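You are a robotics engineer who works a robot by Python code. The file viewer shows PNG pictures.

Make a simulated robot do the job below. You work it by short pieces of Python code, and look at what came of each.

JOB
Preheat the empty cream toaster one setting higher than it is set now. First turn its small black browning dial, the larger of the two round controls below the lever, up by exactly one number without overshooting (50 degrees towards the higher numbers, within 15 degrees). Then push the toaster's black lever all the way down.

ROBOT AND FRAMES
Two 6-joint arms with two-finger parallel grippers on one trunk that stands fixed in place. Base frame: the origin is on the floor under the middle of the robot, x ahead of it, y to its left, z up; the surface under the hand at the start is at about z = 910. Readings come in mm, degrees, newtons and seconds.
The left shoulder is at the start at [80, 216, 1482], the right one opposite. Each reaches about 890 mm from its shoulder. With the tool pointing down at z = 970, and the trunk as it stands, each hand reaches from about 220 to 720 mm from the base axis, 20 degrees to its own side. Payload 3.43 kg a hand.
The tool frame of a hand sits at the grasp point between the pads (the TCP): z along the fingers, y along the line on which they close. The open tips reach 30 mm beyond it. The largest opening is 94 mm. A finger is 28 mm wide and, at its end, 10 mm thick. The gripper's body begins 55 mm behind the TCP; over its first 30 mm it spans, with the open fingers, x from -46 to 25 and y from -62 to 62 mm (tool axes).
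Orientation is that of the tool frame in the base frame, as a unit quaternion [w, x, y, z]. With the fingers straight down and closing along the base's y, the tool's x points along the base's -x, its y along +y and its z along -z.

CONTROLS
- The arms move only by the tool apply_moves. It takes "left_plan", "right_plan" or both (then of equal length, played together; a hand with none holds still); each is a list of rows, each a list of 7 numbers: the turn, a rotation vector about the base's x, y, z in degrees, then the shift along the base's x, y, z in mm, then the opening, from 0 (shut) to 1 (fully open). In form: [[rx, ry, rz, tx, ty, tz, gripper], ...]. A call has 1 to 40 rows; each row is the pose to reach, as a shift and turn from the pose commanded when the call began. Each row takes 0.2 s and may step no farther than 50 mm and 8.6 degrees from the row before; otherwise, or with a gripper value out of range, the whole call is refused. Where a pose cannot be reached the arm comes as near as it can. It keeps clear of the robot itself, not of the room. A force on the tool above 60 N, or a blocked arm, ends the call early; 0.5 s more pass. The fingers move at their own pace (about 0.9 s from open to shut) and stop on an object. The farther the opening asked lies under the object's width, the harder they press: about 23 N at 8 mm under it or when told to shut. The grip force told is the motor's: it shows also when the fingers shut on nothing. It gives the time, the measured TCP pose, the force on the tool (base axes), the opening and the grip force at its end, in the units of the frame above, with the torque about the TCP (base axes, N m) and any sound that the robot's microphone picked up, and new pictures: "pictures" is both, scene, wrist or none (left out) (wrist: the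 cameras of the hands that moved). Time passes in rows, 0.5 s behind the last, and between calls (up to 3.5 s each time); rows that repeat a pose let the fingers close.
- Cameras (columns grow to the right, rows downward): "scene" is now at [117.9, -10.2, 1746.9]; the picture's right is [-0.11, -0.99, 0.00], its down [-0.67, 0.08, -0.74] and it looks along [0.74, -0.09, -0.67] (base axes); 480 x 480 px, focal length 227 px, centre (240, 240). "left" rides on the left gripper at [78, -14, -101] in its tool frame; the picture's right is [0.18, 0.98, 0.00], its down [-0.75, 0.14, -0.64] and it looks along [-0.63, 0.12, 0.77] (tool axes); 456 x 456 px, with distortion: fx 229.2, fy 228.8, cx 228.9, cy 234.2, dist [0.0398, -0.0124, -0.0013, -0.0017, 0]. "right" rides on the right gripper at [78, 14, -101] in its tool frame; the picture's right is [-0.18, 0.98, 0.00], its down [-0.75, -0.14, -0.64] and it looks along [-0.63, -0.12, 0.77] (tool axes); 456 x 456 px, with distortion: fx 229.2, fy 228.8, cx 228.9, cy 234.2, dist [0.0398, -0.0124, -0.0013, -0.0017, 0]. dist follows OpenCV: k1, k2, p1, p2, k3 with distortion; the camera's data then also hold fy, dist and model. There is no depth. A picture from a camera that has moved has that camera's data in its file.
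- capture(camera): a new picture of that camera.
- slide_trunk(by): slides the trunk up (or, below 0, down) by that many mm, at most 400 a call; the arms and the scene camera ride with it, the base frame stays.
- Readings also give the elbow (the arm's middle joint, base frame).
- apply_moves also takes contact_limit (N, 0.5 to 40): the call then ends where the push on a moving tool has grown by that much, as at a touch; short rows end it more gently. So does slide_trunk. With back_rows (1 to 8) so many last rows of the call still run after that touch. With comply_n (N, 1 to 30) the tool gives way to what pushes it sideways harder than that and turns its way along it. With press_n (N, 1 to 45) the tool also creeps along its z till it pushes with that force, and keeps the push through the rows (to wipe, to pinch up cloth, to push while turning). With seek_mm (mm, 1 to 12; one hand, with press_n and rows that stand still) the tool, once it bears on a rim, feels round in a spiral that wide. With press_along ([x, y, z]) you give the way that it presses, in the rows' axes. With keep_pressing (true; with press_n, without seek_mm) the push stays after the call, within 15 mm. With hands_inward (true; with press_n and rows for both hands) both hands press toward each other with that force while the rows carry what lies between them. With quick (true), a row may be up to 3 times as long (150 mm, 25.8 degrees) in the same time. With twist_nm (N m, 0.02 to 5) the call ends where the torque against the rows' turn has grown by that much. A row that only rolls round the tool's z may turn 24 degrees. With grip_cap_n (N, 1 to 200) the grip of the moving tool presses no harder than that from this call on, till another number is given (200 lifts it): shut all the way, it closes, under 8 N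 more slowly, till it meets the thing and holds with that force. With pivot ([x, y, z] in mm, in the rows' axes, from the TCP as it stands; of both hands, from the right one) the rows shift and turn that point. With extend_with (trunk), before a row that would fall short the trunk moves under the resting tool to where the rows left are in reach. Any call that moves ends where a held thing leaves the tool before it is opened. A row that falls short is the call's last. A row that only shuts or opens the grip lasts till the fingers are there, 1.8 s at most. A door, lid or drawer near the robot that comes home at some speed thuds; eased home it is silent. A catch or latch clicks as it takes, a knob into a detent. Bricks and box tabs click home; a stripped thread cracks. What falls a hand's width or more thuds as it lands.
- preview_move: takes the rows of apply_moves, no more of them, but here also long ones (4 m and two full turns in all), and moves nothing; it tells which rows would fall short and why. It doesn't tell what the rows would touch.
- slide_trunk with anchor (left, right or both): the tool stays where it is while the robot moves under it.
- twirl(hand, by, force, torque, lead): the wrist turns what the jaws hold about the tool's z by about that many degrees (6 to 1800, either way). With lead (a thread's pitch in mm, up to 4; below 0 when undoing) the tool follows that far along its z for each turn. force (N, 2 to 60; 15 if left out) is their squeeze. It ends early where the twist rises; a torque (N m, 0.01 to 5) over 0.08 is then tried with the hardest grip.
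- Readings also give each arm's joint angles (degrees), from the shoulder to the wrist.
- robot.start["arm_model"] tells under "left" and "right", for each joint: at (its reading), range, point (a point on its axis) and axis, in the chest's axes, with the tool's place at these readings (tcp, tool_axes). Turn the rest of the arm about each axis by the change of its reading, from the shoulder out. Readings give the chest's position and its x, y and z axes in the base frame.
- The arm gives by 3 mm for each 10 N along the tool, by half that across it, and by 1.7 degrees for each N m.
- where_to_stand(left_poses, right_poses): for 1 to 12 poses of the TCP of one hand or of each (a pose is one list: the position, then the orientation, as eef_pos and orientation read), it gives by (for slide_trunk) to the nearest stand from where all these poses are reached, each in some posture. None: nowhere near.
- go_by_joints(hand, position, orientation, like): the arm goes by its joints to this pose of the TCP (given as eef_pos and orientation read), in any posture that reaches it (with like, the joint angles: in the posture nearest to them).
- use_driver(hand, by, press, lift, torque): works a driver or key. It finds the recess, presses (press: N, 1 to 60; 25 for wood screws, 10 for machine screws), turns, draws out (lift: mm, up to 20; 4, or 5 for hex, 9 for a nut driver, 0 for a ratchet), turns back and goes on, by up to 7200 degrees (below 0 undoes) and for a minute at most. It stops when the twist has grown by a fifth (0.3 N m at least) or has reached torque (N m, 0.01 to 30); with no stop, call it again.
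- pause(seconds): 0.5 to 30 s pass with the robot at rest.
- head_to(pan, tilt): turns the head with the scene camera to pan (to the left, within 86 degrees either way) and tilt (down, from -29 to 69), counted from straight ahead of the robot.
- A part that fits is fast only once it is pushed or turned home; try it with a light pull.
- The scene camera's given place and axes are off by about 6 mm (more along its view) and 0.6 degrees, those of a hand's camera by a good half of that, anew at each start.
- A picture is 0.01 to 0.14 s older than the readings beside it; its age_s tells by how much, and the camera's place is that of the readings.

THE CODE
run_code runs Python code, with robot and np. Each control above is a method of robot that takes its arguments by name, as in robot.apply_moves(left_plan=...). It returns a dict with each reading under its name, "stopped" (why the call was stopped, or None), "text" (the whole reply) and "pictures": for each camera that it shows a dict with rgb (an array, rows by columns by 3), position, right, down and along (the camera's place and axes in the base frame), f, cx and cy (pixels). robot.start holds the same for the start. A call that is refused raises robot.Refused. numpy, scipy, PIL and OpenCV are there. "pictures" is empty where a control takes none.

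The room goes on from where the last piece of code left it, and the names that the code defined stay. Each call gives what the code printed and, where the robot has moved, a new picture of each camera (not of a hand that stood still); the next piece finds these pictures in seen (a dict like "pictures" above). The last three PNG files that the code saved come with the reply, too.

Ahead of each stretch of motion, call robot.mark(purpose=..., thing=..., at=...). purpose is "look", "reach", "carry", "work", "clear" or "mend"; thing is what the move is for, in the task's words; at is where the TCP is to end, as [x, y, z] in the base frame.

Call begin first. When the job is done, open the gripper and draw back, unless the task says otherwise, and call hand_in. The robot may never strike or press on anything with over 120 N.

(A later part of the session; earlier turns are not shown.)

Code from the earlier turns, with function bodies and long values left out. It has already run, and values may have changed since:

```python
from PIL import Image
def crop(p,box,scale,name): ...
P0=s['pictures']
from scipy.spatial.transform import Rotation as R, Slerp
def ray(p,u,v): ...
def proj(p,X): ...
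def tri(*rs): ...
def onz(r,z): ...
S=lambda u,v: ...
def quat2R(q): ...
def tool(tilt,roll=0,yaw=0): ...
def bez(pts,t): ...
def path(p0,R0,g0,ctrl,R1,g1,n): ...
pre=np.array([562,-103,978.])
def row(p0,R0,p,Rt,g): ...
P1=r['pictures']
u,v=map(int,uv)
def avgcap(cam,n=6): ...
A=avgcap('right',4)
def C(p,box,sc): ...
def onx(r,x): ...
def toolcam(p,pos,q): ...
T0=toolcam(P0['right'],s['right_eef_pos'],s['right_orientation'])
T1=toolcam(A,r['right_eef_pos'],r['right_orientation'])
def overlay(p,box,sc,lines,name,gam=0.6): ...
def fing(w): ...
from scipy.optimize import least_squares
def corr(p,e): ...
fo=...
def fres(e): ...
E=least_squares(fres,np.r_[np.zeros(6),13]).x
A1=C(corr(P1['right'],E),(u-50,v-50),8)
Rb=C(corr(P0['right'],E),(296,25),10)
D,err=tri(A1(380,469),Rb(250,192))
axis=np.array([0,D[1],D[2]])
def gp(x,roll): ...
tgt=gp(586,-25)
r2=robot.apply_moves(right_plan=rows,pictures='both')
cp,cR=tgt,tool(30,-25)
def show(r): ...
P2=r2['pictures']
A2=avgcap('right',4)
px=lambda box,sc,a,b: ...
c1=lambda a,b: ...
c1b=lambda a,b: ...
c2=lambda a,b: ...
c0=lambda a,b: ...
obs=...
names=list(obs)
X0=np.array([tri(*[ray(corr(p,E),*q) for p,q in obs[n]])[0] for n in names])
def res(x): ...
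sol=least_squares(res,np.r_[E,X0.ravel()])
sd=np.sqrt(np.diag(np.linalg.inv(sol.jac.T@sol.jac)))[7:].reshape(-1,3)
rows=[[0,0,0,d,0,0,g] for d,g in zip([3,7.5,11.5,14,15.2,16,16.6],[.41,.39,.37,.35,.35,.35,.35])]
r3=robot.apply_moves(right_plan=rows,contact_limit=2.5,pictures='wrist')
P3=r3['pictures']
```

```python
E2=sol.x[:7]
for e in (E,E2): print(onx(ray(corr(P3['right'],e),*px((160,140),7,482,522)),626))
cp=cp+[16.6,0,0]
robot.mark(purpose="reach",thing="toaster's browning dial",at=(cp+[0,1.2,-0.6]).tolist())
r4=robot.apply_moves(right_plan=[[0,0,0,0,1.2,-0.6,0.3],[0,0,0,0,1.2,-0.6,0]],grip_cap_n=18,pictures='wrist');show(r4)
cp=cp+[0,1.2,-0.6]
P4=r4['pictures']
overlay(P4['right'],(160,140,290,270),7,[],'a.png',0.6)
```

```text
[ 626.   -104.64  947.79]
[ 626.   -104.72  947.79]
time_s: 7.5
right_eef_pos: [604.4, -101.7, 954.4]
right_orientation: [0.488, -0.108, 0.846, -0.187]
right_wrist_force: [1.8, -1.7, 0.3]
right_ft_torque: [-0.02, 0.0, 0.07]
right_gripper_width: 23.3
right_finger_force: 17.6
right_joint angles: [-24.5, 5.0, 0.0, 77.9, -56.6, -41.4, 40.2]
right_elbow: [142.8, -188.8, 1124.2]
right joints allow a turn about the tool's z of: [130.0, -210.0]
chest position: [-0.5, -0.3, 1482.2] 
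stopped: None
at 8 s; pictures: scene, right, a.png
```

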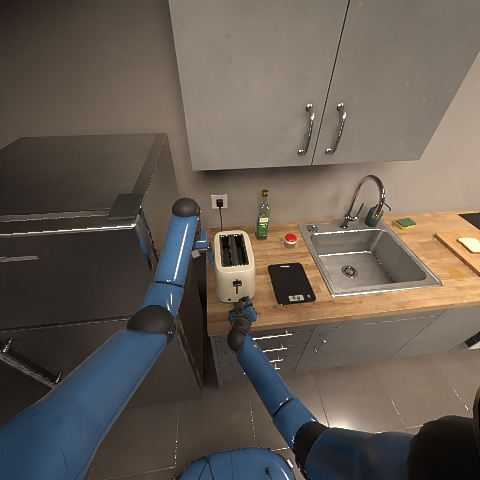

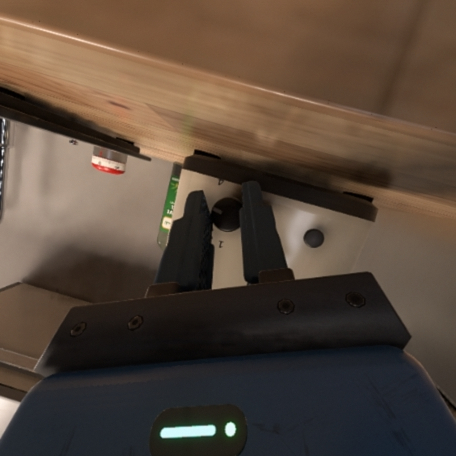

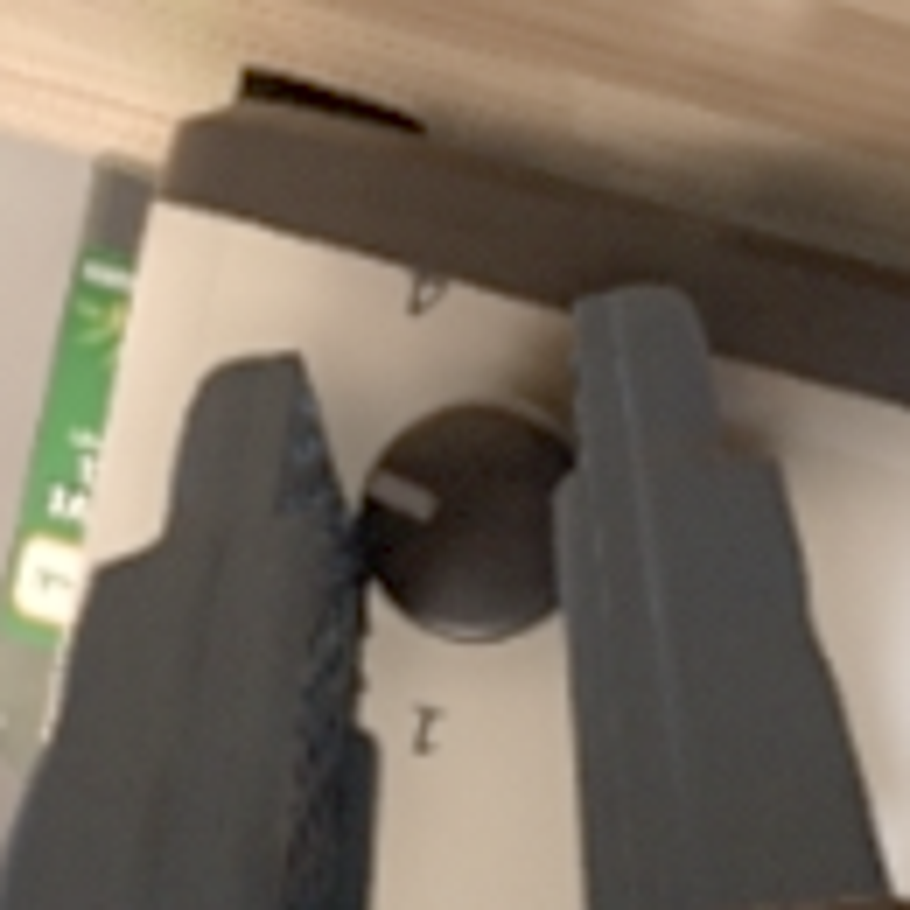

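```python
Dn=onx(ray(corr(P4['right'],E2),*px((160,140),7,477,521)),626);print(Dn,Dn-np.array(r4['right_eef_pos']))
piv=np.array([25,-3.4,-7.3])
n=10
rows=[[float(50*(0.5-0.5*np.cos(np.pi*i/n))),0,0,0,0,0,0] for i in range(1,n+1)]
end=cp+piv-R.from_euler('x',50,degrees=True).apply(piv)
robot.mark(purpose="work",thing="toaster's browning dial",at=end.tolist())
r5=robot.apply_moves(right_plan=rows,pivot=piv.tolist(),pictures='wrist');show(r5)
cp,cR=end,tool(30,25)
P5=r5['pictures']
overlay(P5['right'],(160,140,290,270),7,[],'a.png',0.6)
```

```text
[ 626.   -103.07  948.37] [21.6  -1.37 -6.03]
time_s: 9.8
right_eef_pos: [602.2, -108.0, 954.7]
right_orientation: [0.49, 0.109, 0.845, 0.185]
right_wrist_force: [3.1, -3.5, 0.6]
right_ft_torque: [-0.03, -0.09, -0.02]
right_gripper_width: 23.2
right_finger_force: 17.3
right_joint angles: [-10.7, 0.2, 0.0, 83.6, 6.7, -20.8, 20.6]
right_elbow: [119.6, -207.1, 1118.3]
right joints allow a turn about the tool's z of: [150.0, -190.0]
chest position: [1.0, -1.3, 1480.7]
heard: click 
stopped: None
at 10 s; pictures: scene, right, a.png
```

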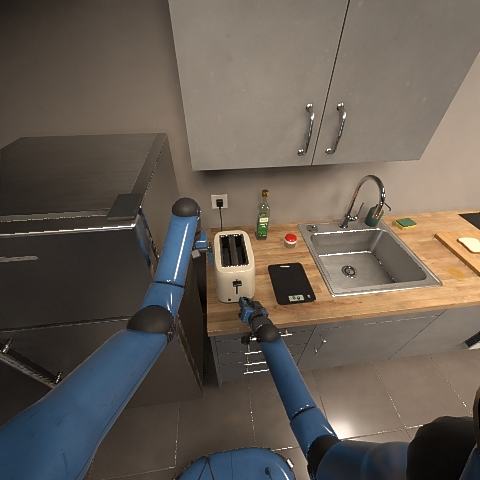

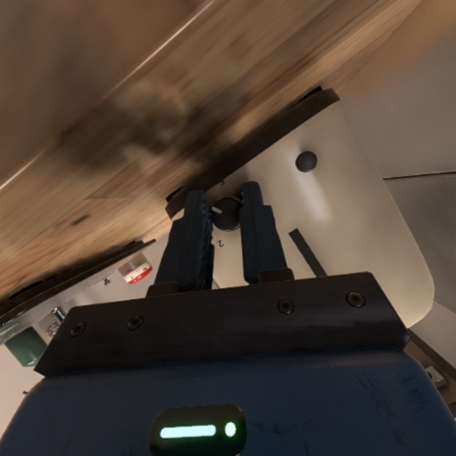

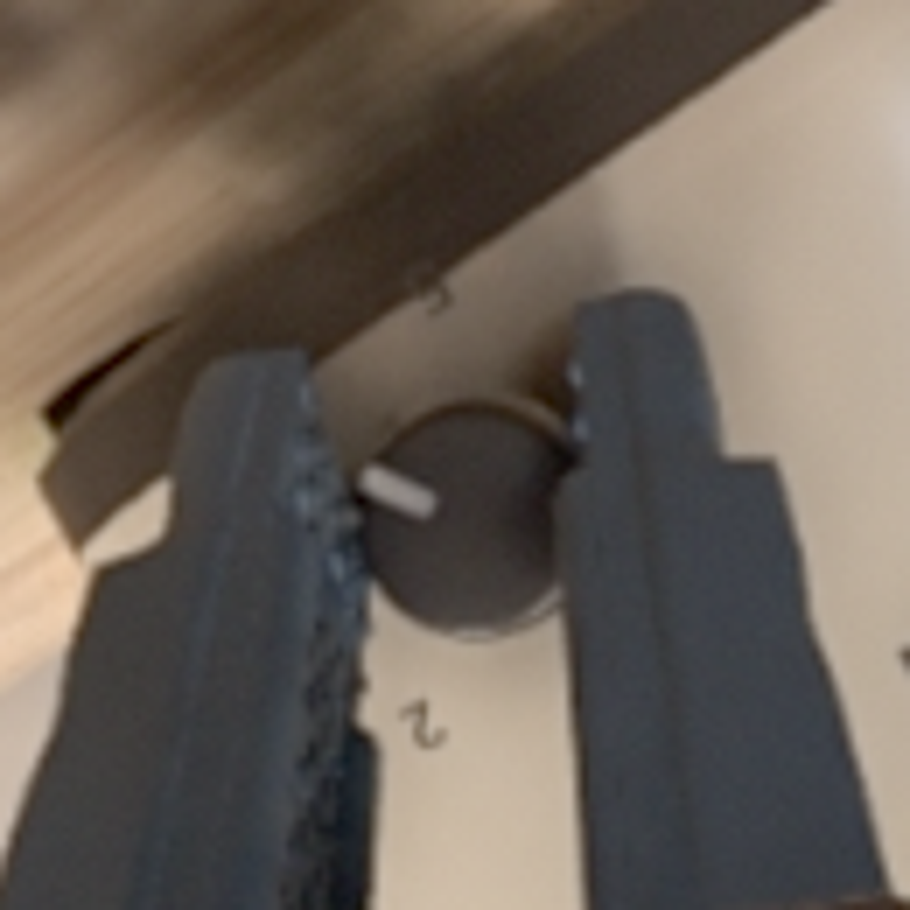

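```python
tgt=np.array([560,-78,1032.])
rows=[[0,0,0,0,0,0,0.4]]+path(cp,cR,0.4,[[562,-109,960],tgt],tool(20),0.4,9)
print(robot.preview_move(right_plan=rows+[row(cp,cR,q,tool(20),0) for q in ([560,-76,1110],[599,-76,1110],[599,-76,1000])])['text'])
robot.mark(purpose="clear",thing="toaster's browning dial",at=tgt.tolist())
r6=robot.apply_moves(right_plan=rows,pictures='both');show(r6)
cp,cR=tgt,tool(20)
P6=r6['pictures']
a,b=map(int,proj(corr(P6['right'],E2),[626,-105,948])[0]);print(a,b)
overlay(P6['right'],(a-50,b-50,a+50,b+50),8,[],'a.png',0.7)
overlay(P6['right'],(170,170,290,290),7,[],'b.png',0.7)
```

```text
every row is in reach
time_s: 13.2
right_eef_pos: [558.4, -78.5, 1031.3]
right_orientation: [0.574, 0.0, 0.819, -0.002]
right_wrist_force: [0.3, -0.3, -0.4]
right_ft_torque: [0.0, -0.01, 0.02]
right_gripper_width: 38.3
right_finger_force: 0.0
right_joint angles: [-25.7, -6.1, 0.0, 99.8, -46.2, -34.6, 49.8]
right_elbow: [77.7, -216.7, 1116.5]
right joints allow a turn about the tool's z of: [120.0, -220.0]
chest position: [-0.5, -0.8, 1481.8] 
stopped: None
174 93
at 13 s; pictures: scene, right, a.png, b.png
```

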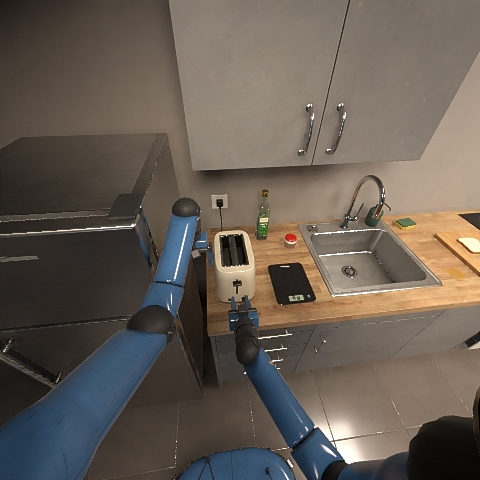

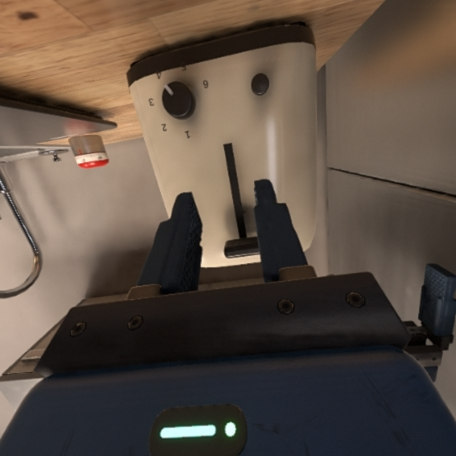

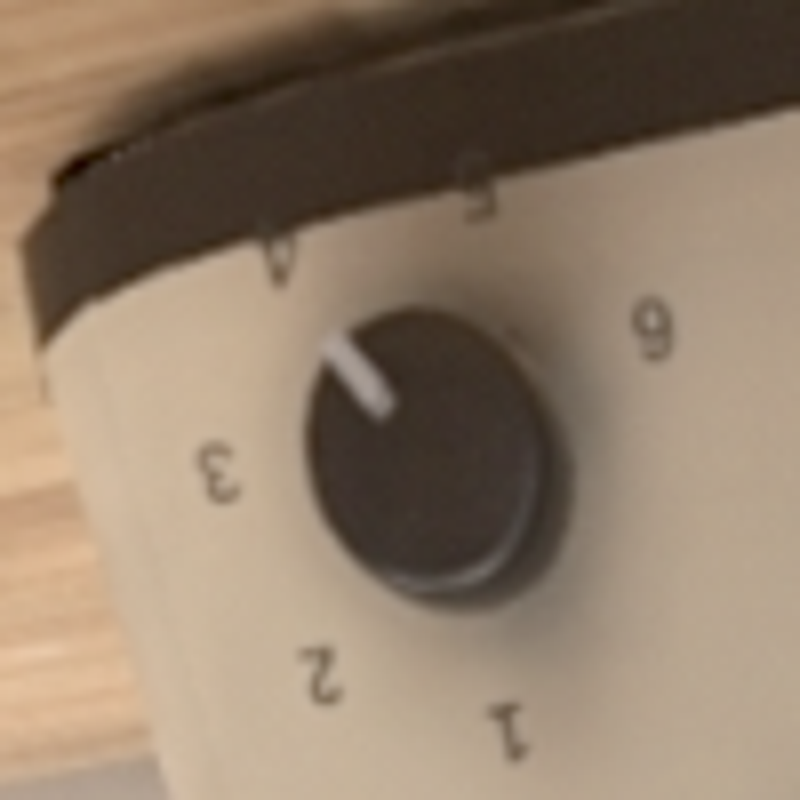

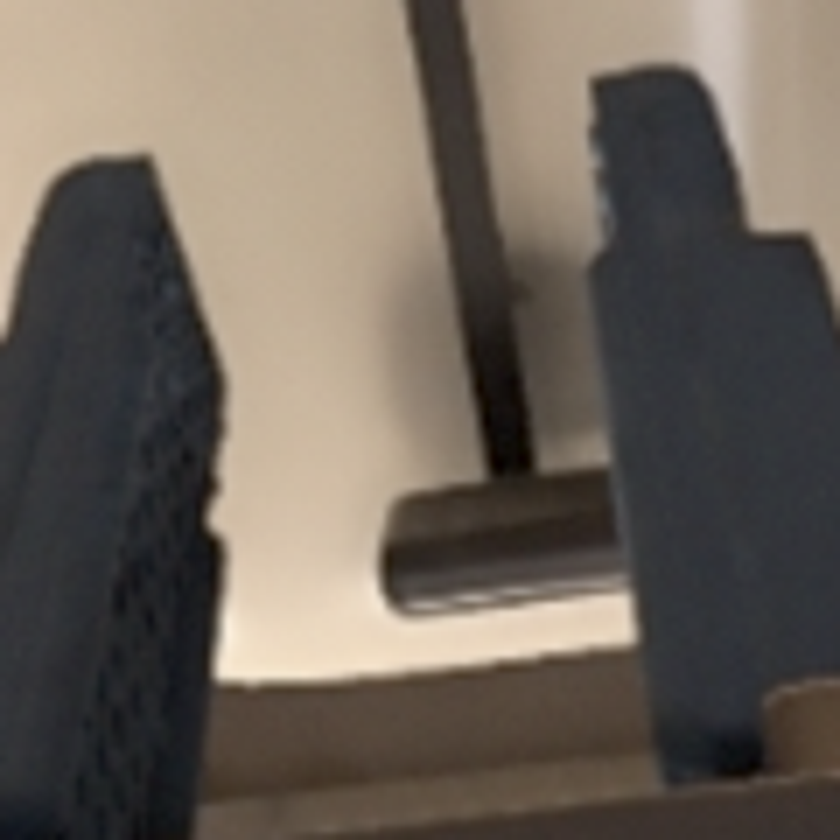

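```python
F6=C(corr(P6['right'],E2),(a-50,b-50),8);F1=C(corr(P1['right'],E2),(u-50,v-50),8)
def ang(F,i,o):
    d=onx(F(*o),625)-onx(F(*i),625);return np.degrees(np.arctan2(-d[1],d[2]))
a0,a1=ang(F1,(337,468),(272,467)),ang(F6,(387,414),(328,338));print('pointer',a0,a1,a1-a0)
print('dial',tri(F6(425,448),F1(380,469)))
G=C(corr(P6['right'],E2),(170,170),7);R00=C(corr(P0['right'],E2),(256,0),4)
lv,_=tri(G(398,606),R00(612,62));print('lever top front right',lv,_)
print('slot',onx(G(510,472),636),onx(ray(corr(P6['right'],E2),227.5,143.5),636))
print([onz(R00(*q),lv[2]-3) for q in [(562,222),(790,178),(800,8)]])
assert abs(a1-a0-50)<7 and 1055<lv[2]<1073 and lv[0]>607
tgt=np.array([599,-75,1106.])
rows=path(cp,cR,0.4,[[556,-77,1095],[562,-75,1116],tgt],tool(20),0.0,9)
print(np.array(rows)[:,3:6]+cp)
robot.mark(purpose="reach",thing="toaster's lever",at=tgt.tolist())
r7=robot.apply_moves(right_plan=rows,pictures='both');show(r7)
cp=tgt
P7=r7['pictures']
overlay(P7['right'],(150,110,310,270),6,[],'a.png',0.7)
```

```text
pointer 99.84411285478373 150.2927991885177 50.448686333733974
dial (array([ 638.97, -106.4 ,  947.75]), [0.7, 0.7])
lever top front right [ 613.28  -90.03 1069.79] [2.0, 2.0]
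slot [ 636.    -74.32 1064.37] [636.   -74.24 985.43]
[array([ 632.25,  -92.94, 1066.79]), array([ 633.22,  -58.87, 1066.79]), array([ 612.3 ,  -65.18, 1066.79])]
[[ 559.67  -77.91 1037.58]
 [ 559.04  -77.61 1052.4 ]
 [ 559.2   -77.11 1071.55]
 [ 561.64  -76.46 1089.36]
 [ 567.53  -75.81 1101.74]
 [ 576.73  -75.33 1107.52]
 [ 587.25  -75.08 1108.22]
 [ 595.74  -75.01 1106.82]
 [ 599.    -75.   1106.  ]]
time_s: 15.6
right_eef_pos: [597.1, -76.5, 1106.4]
right_orientation: [0.573, 0.0, 0.819, -0.002]
right_wrist_force: [0.3, 0.8, -0.5]
right_ft_torque: [0.03, 0.0, 0.01]
right_gripper_width: 0.1
right_finger_force: 13.2
right_joint angles: [-23.2, 0.3, 0.0, 106.5, -32.8, -43.4, 33.3]
right_elbow: [116.3, -200.2, 1117.2]
right joints allow a turn about the tool's z of: [140.0, -200.0]
chest position: [-0.5, -0.9, 1481.8] 
stopped: None
at 16 s; pictures: scene, right, a.png
```

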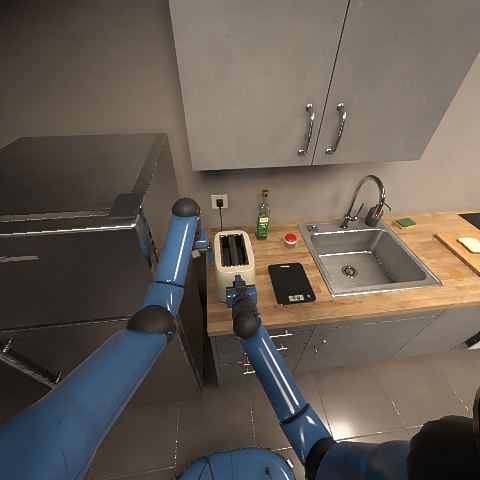

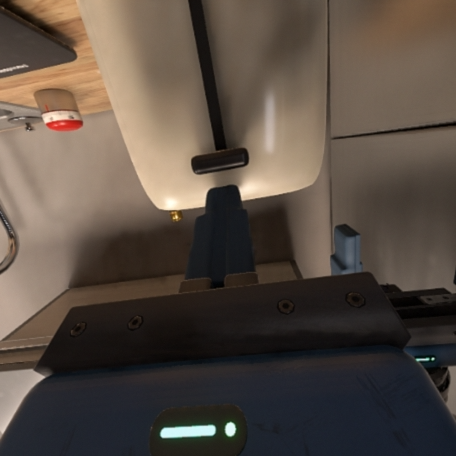

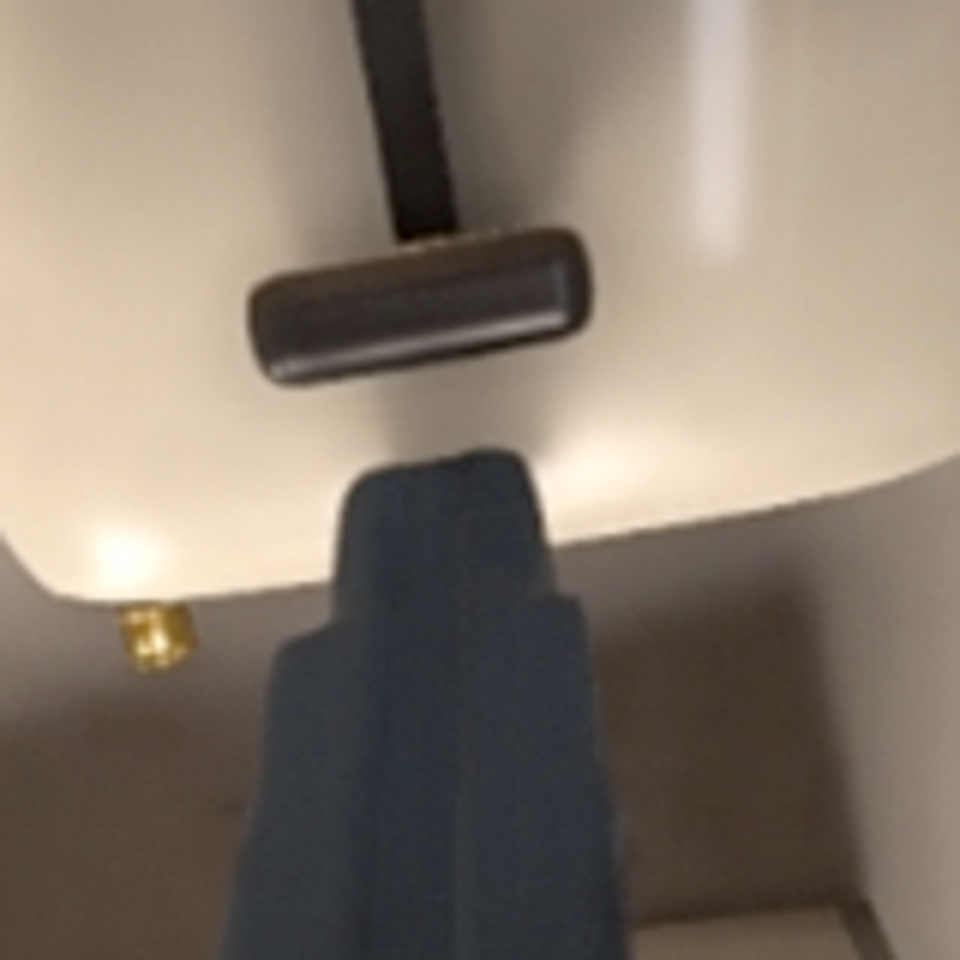

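```python
zs=list(range(5,56,5))+[59,62,65]+list(range(67,102,2))
rows=[[0,0,0,min(1.0,z/10),0,-z,0] for z in zs];print(len(rows))
robot.mark(purpose="work",thing="toaster's lever",at=[600,-75,1020])
r8=robot.apply_moves(right_plan=rows,contact_limit=16,pictures='both');show(r8)
P8=r8['pictures']
overlay(P8['right'],(140,70,320,250),5,[],'a.png',0.7)
```

```text
32
time_s: 22.2
right_eef_pos: [599.3, -76.6, 1018.8]
right_orientation: [0.579, 0.0, 0.815, 0.001]
right_wrist_force: [0.3, 0.3, 3.2]
right_ft_torque: [0.02, -0.07, -0.02]
right_gripper_width: 0.1
right_finger_force: 13.2
right_joint angles: [-23.1, -0.2, 0.0, 91.3, -46.8, -30.3, 50.7]
right_elbow: [111.4, -200.3, 1119.4]
right joints allow a turn about the tool's z of: [120.0, -220.0]
chest position: [1.7, -0.0, 1481.0]
stopped in row 31 (right hand): the force on the tool changed by as much as was asked; the commanded pose now lies on the row's line, as far along as the tool got 
stopped: stopped in row 31 (right hand): the force on the tool changed by as much as was asked; the commanded pose now lies on the row's line, as far along as the tool got
at 22 s; pictures: scene, right, a.png
```

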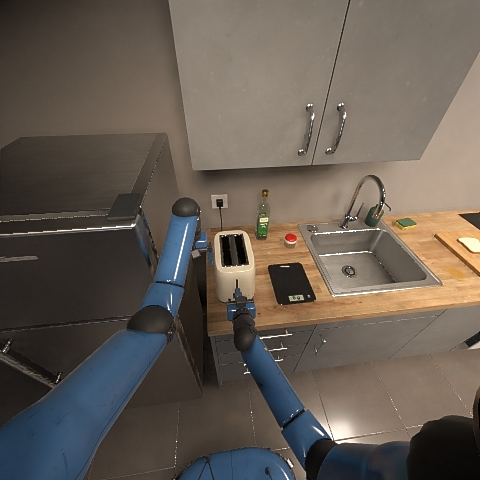

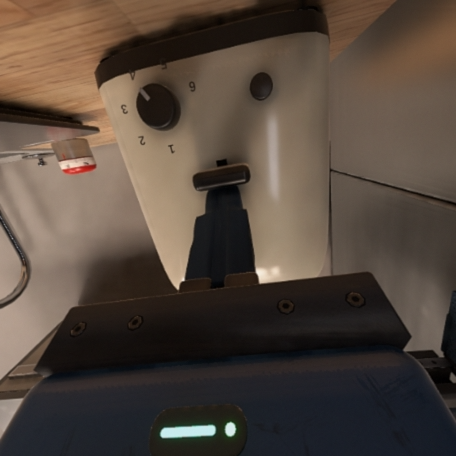

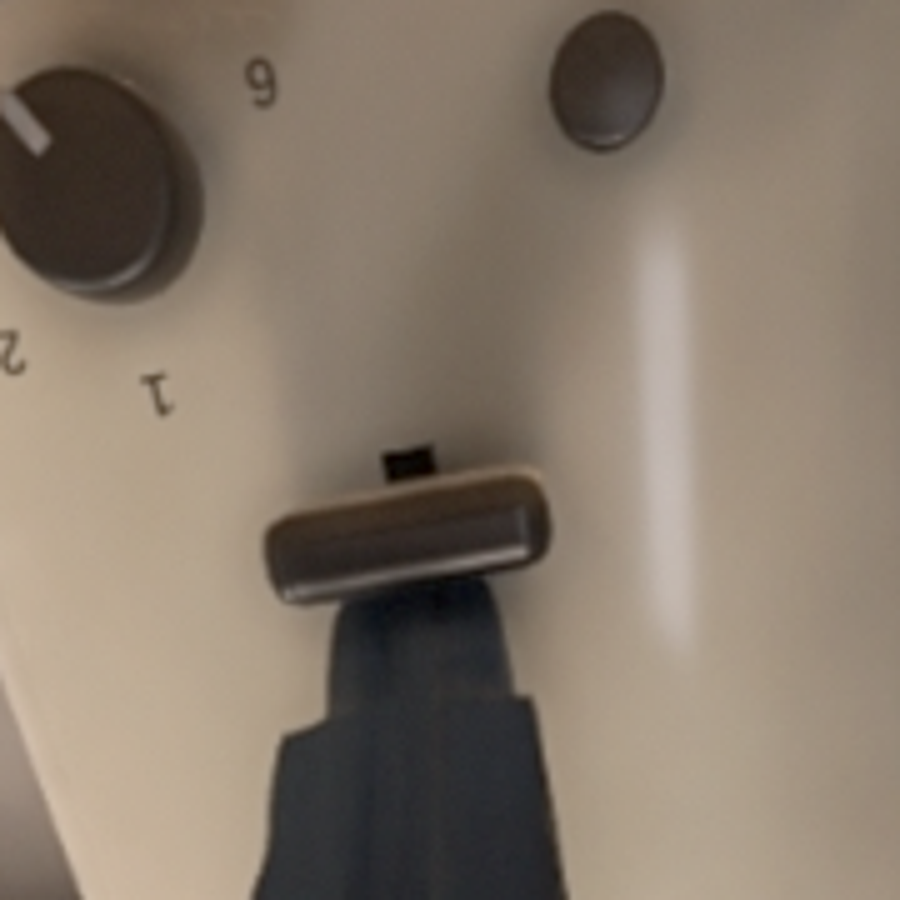

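```python
robot.mark(purpose="clear",thing="toaster's lever",at=[597,-76,1037])
rows=[[0,0,0,-z/9,0,z,0] for z in (3,9,15,18)]
r9=robot.apply_moves(right_plan=rows,pictures='both');show(r9)
P9=r9['pictures']
overlay(P9['right'],(140,70,320,250),5,[],'a.png',0.7)
crop(P9['scene'],(190,210,290,330),7,'b.png')
```

```text
time_s: 23.5
right_eef_pos: [599.1, -76.3, 1036.7]
right_orientation: [0.573, -0.002, 0.819, 0.0]
right_wrist_force: [0.0, 0.9, -0.1]
right_ft_torque: [-0.02, -0.02, 0.01]
right_gripper_width: 0.1
right_finger_force: 13.2
right_joint angles: [-23.2, -0.4, 0.0, 95.0, -41.9, -33.5, 45.0]
right_elbow: [112.5, -203.4, 1119.2]
right joints allow a turn about the tool's z of: [120.0, -210.0]
chest position: [1.3, -0.0, 1481.1] 
stopped: None
at 23 s; pictures: scene, right, a.png, b.png
```

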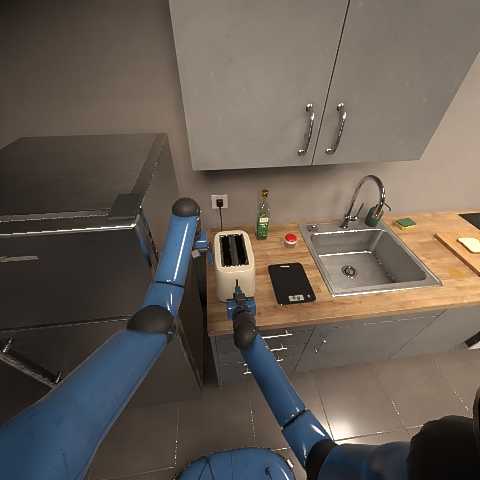

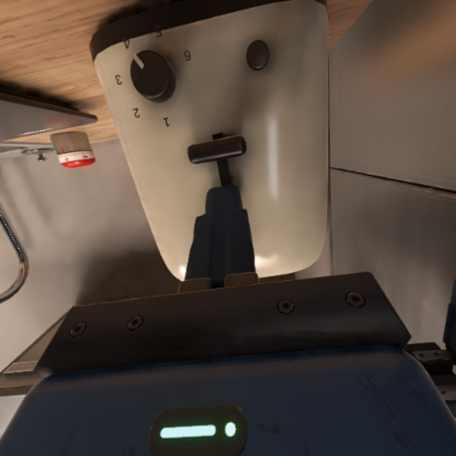

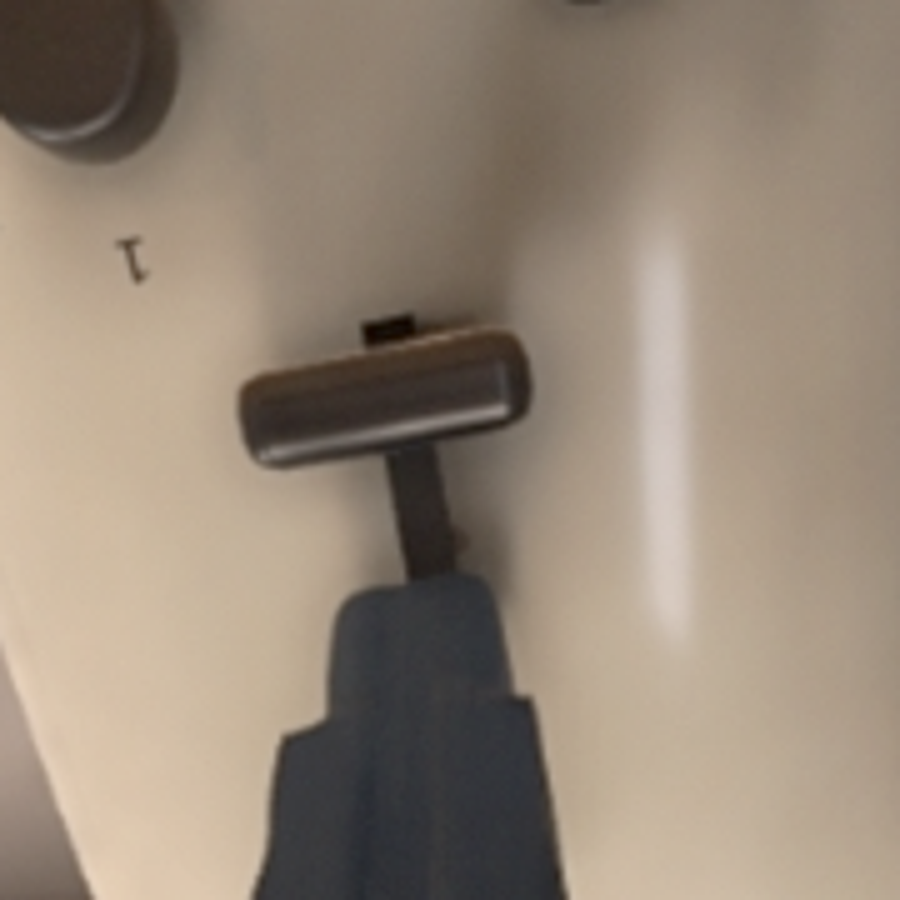

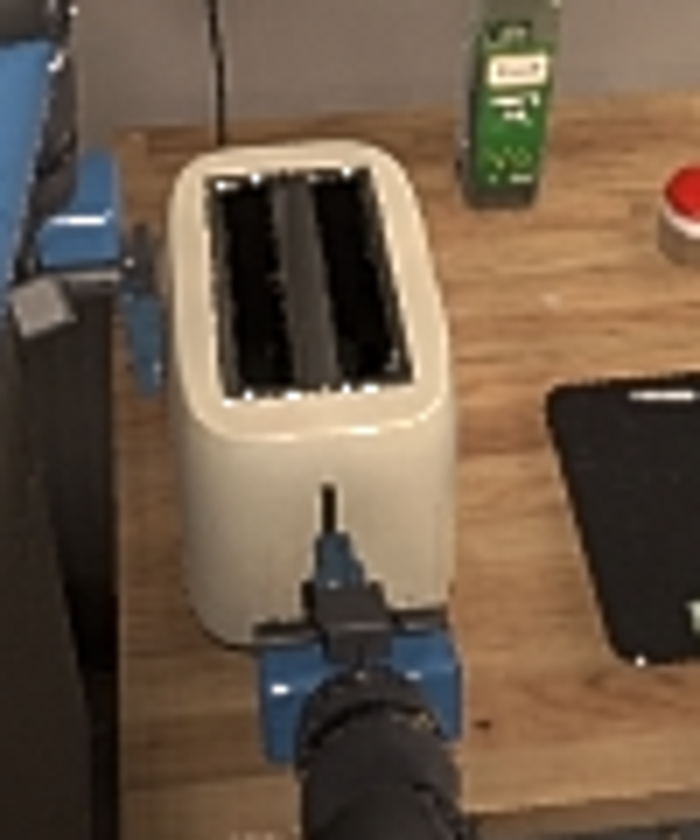

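```python
cp=np.array(r9['right_eef_pos']);tgt=np.array([515,-125,1075.])
rows=path(cp,cR,0,[[555,-78,1055],tgt],cR,1.0,8)
t=robot.preview_move(right_plan=rows)['text'];print(t)
assert 'every row' in t
robot.mark(purpose="clear",thing="toaster",at=tgt.tolist())
r10=robot.apply_moves(right_plan=rows,grip_cap_n=200,pictures='both');show(r10)
P10=r10['pictures']
overlay(P10['right'],(180,50,340,210),5,[],'a.png',0.7)
crop(P10['scene'],(190,210,290,330),8,'b.png')
Lf=robot.capture(camera='left')['pictures']['left']
Image.fromarray(np.hstack([P0['left']['rgb'][:300,:250],Lf['rgb'][:300,:250]]).astype(np.uint8)).resize((1250,750),Image.BICUBIC).save('c.png')
```

```text
every row is in reach
time_s: 25.3
right_eef_pos: [513.4, -123.9, 1074.9]
right_orientation: [0.573, 0.0, 0.82, -0.001]
right_wrist_force: [-1.0, -0.2, 0.6]
right_ft_torque: [-0.01, 0.0, 0.01]
right_gripper_width: 94.1
right_finger_force: 0.1
right_joint angles: [-20.8, -15.5, 0.0, 116.4, -33.5, -37.2, 35.2]
right_elbow: [24.1, -235.2, 1122.4]
right joints allow a turn about the tool's z of: [130.0, -200.0]
chest position: [-0.3, 0.0, 1481.9] 
stopped: None
at 25 s; pictures: scene, right, a.png, b.png, c.png
```

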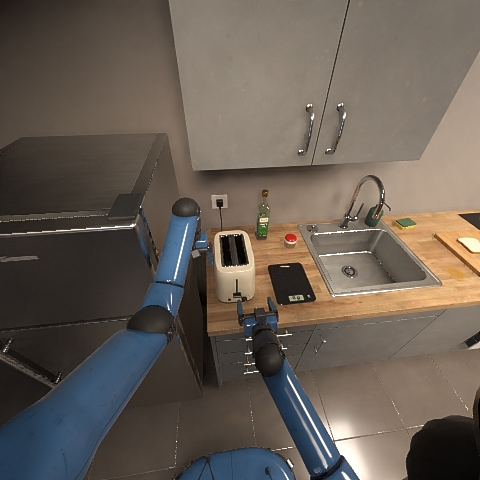

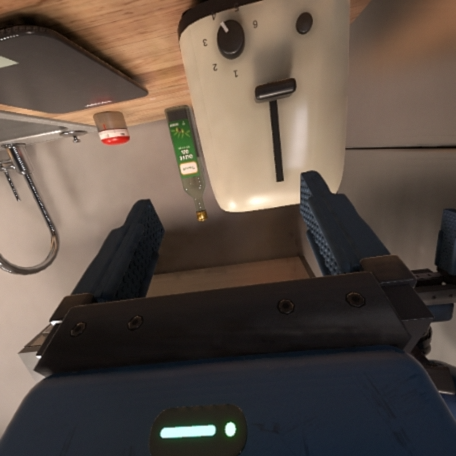

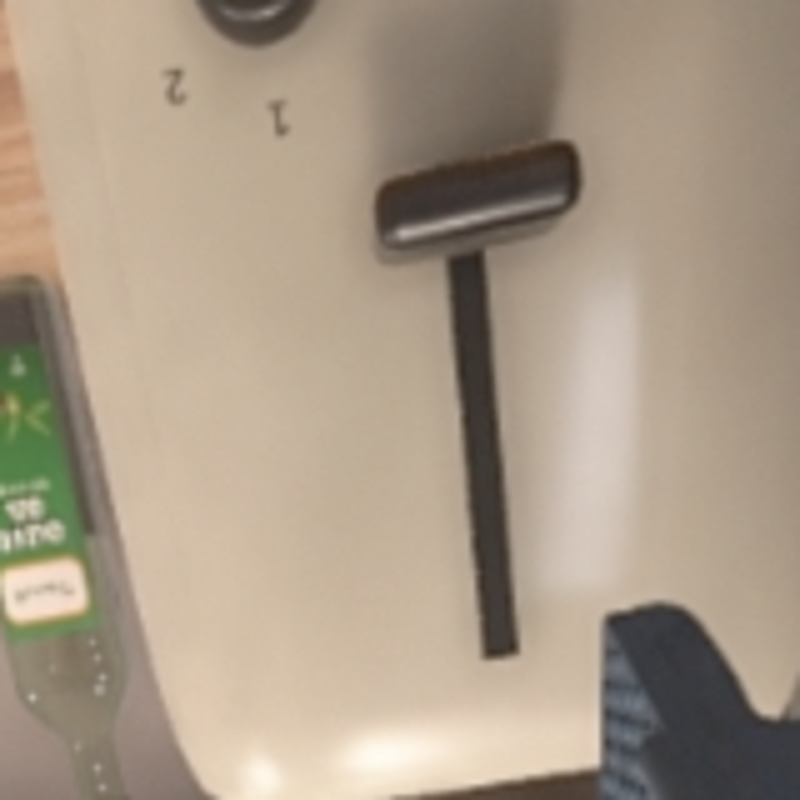

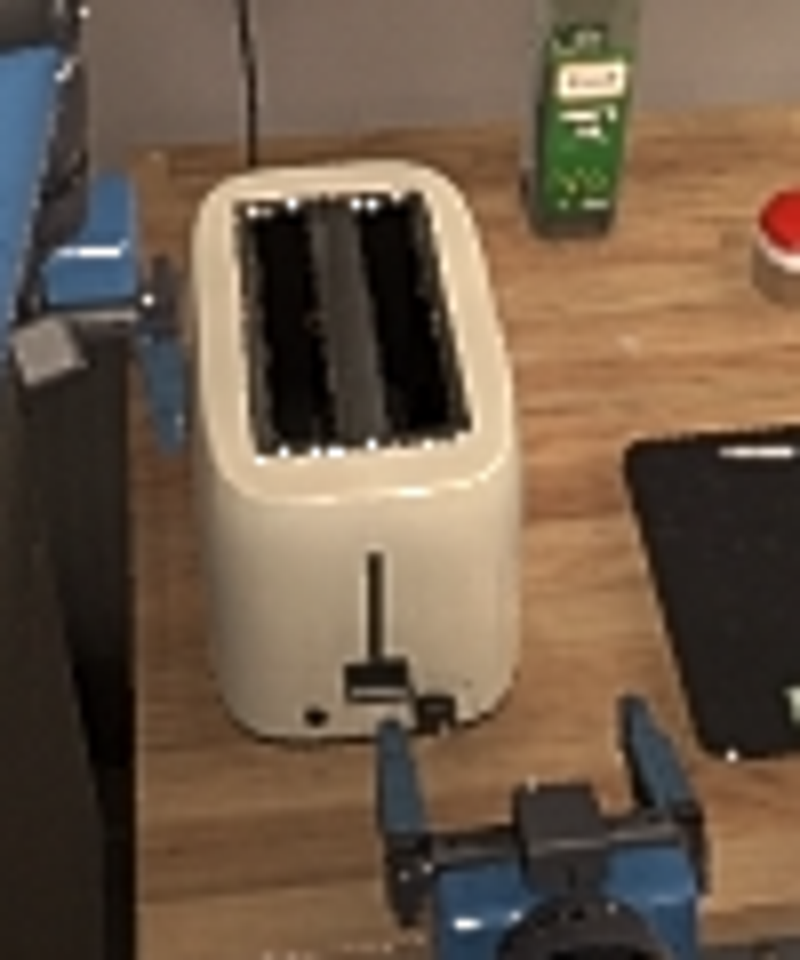

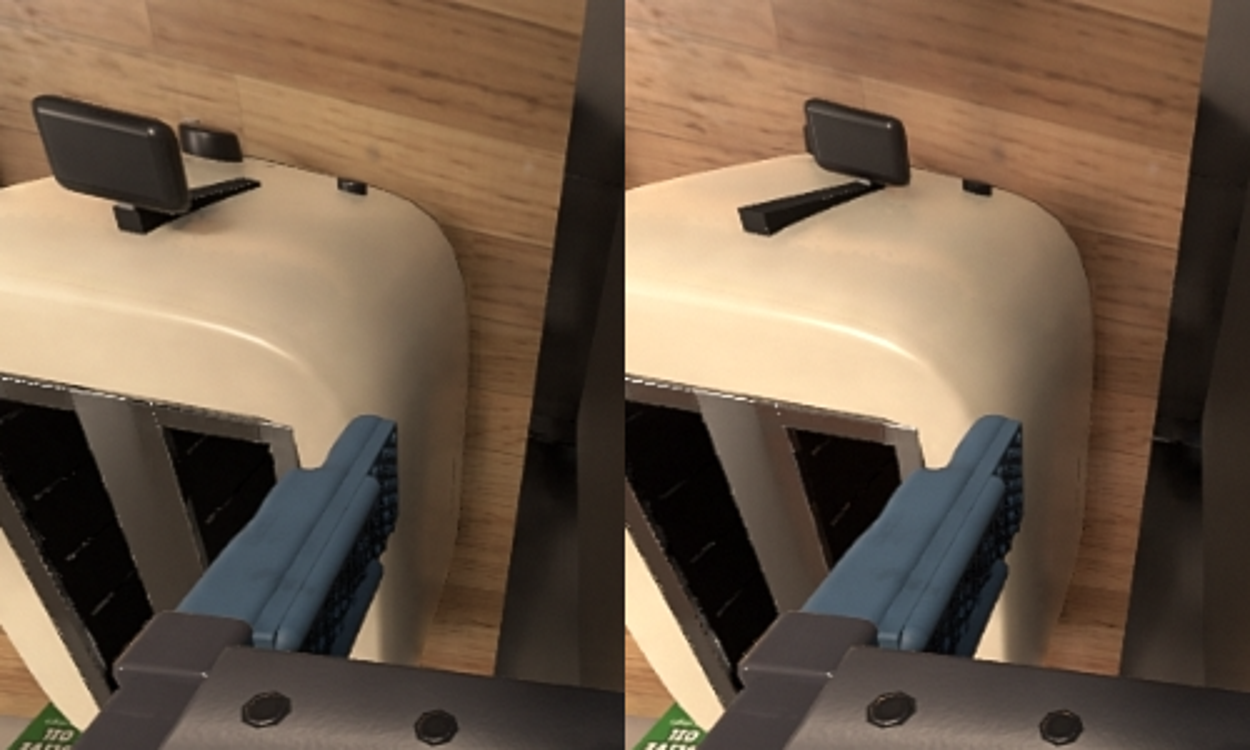

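Request:
hand_in()

```text
Handed in.
```

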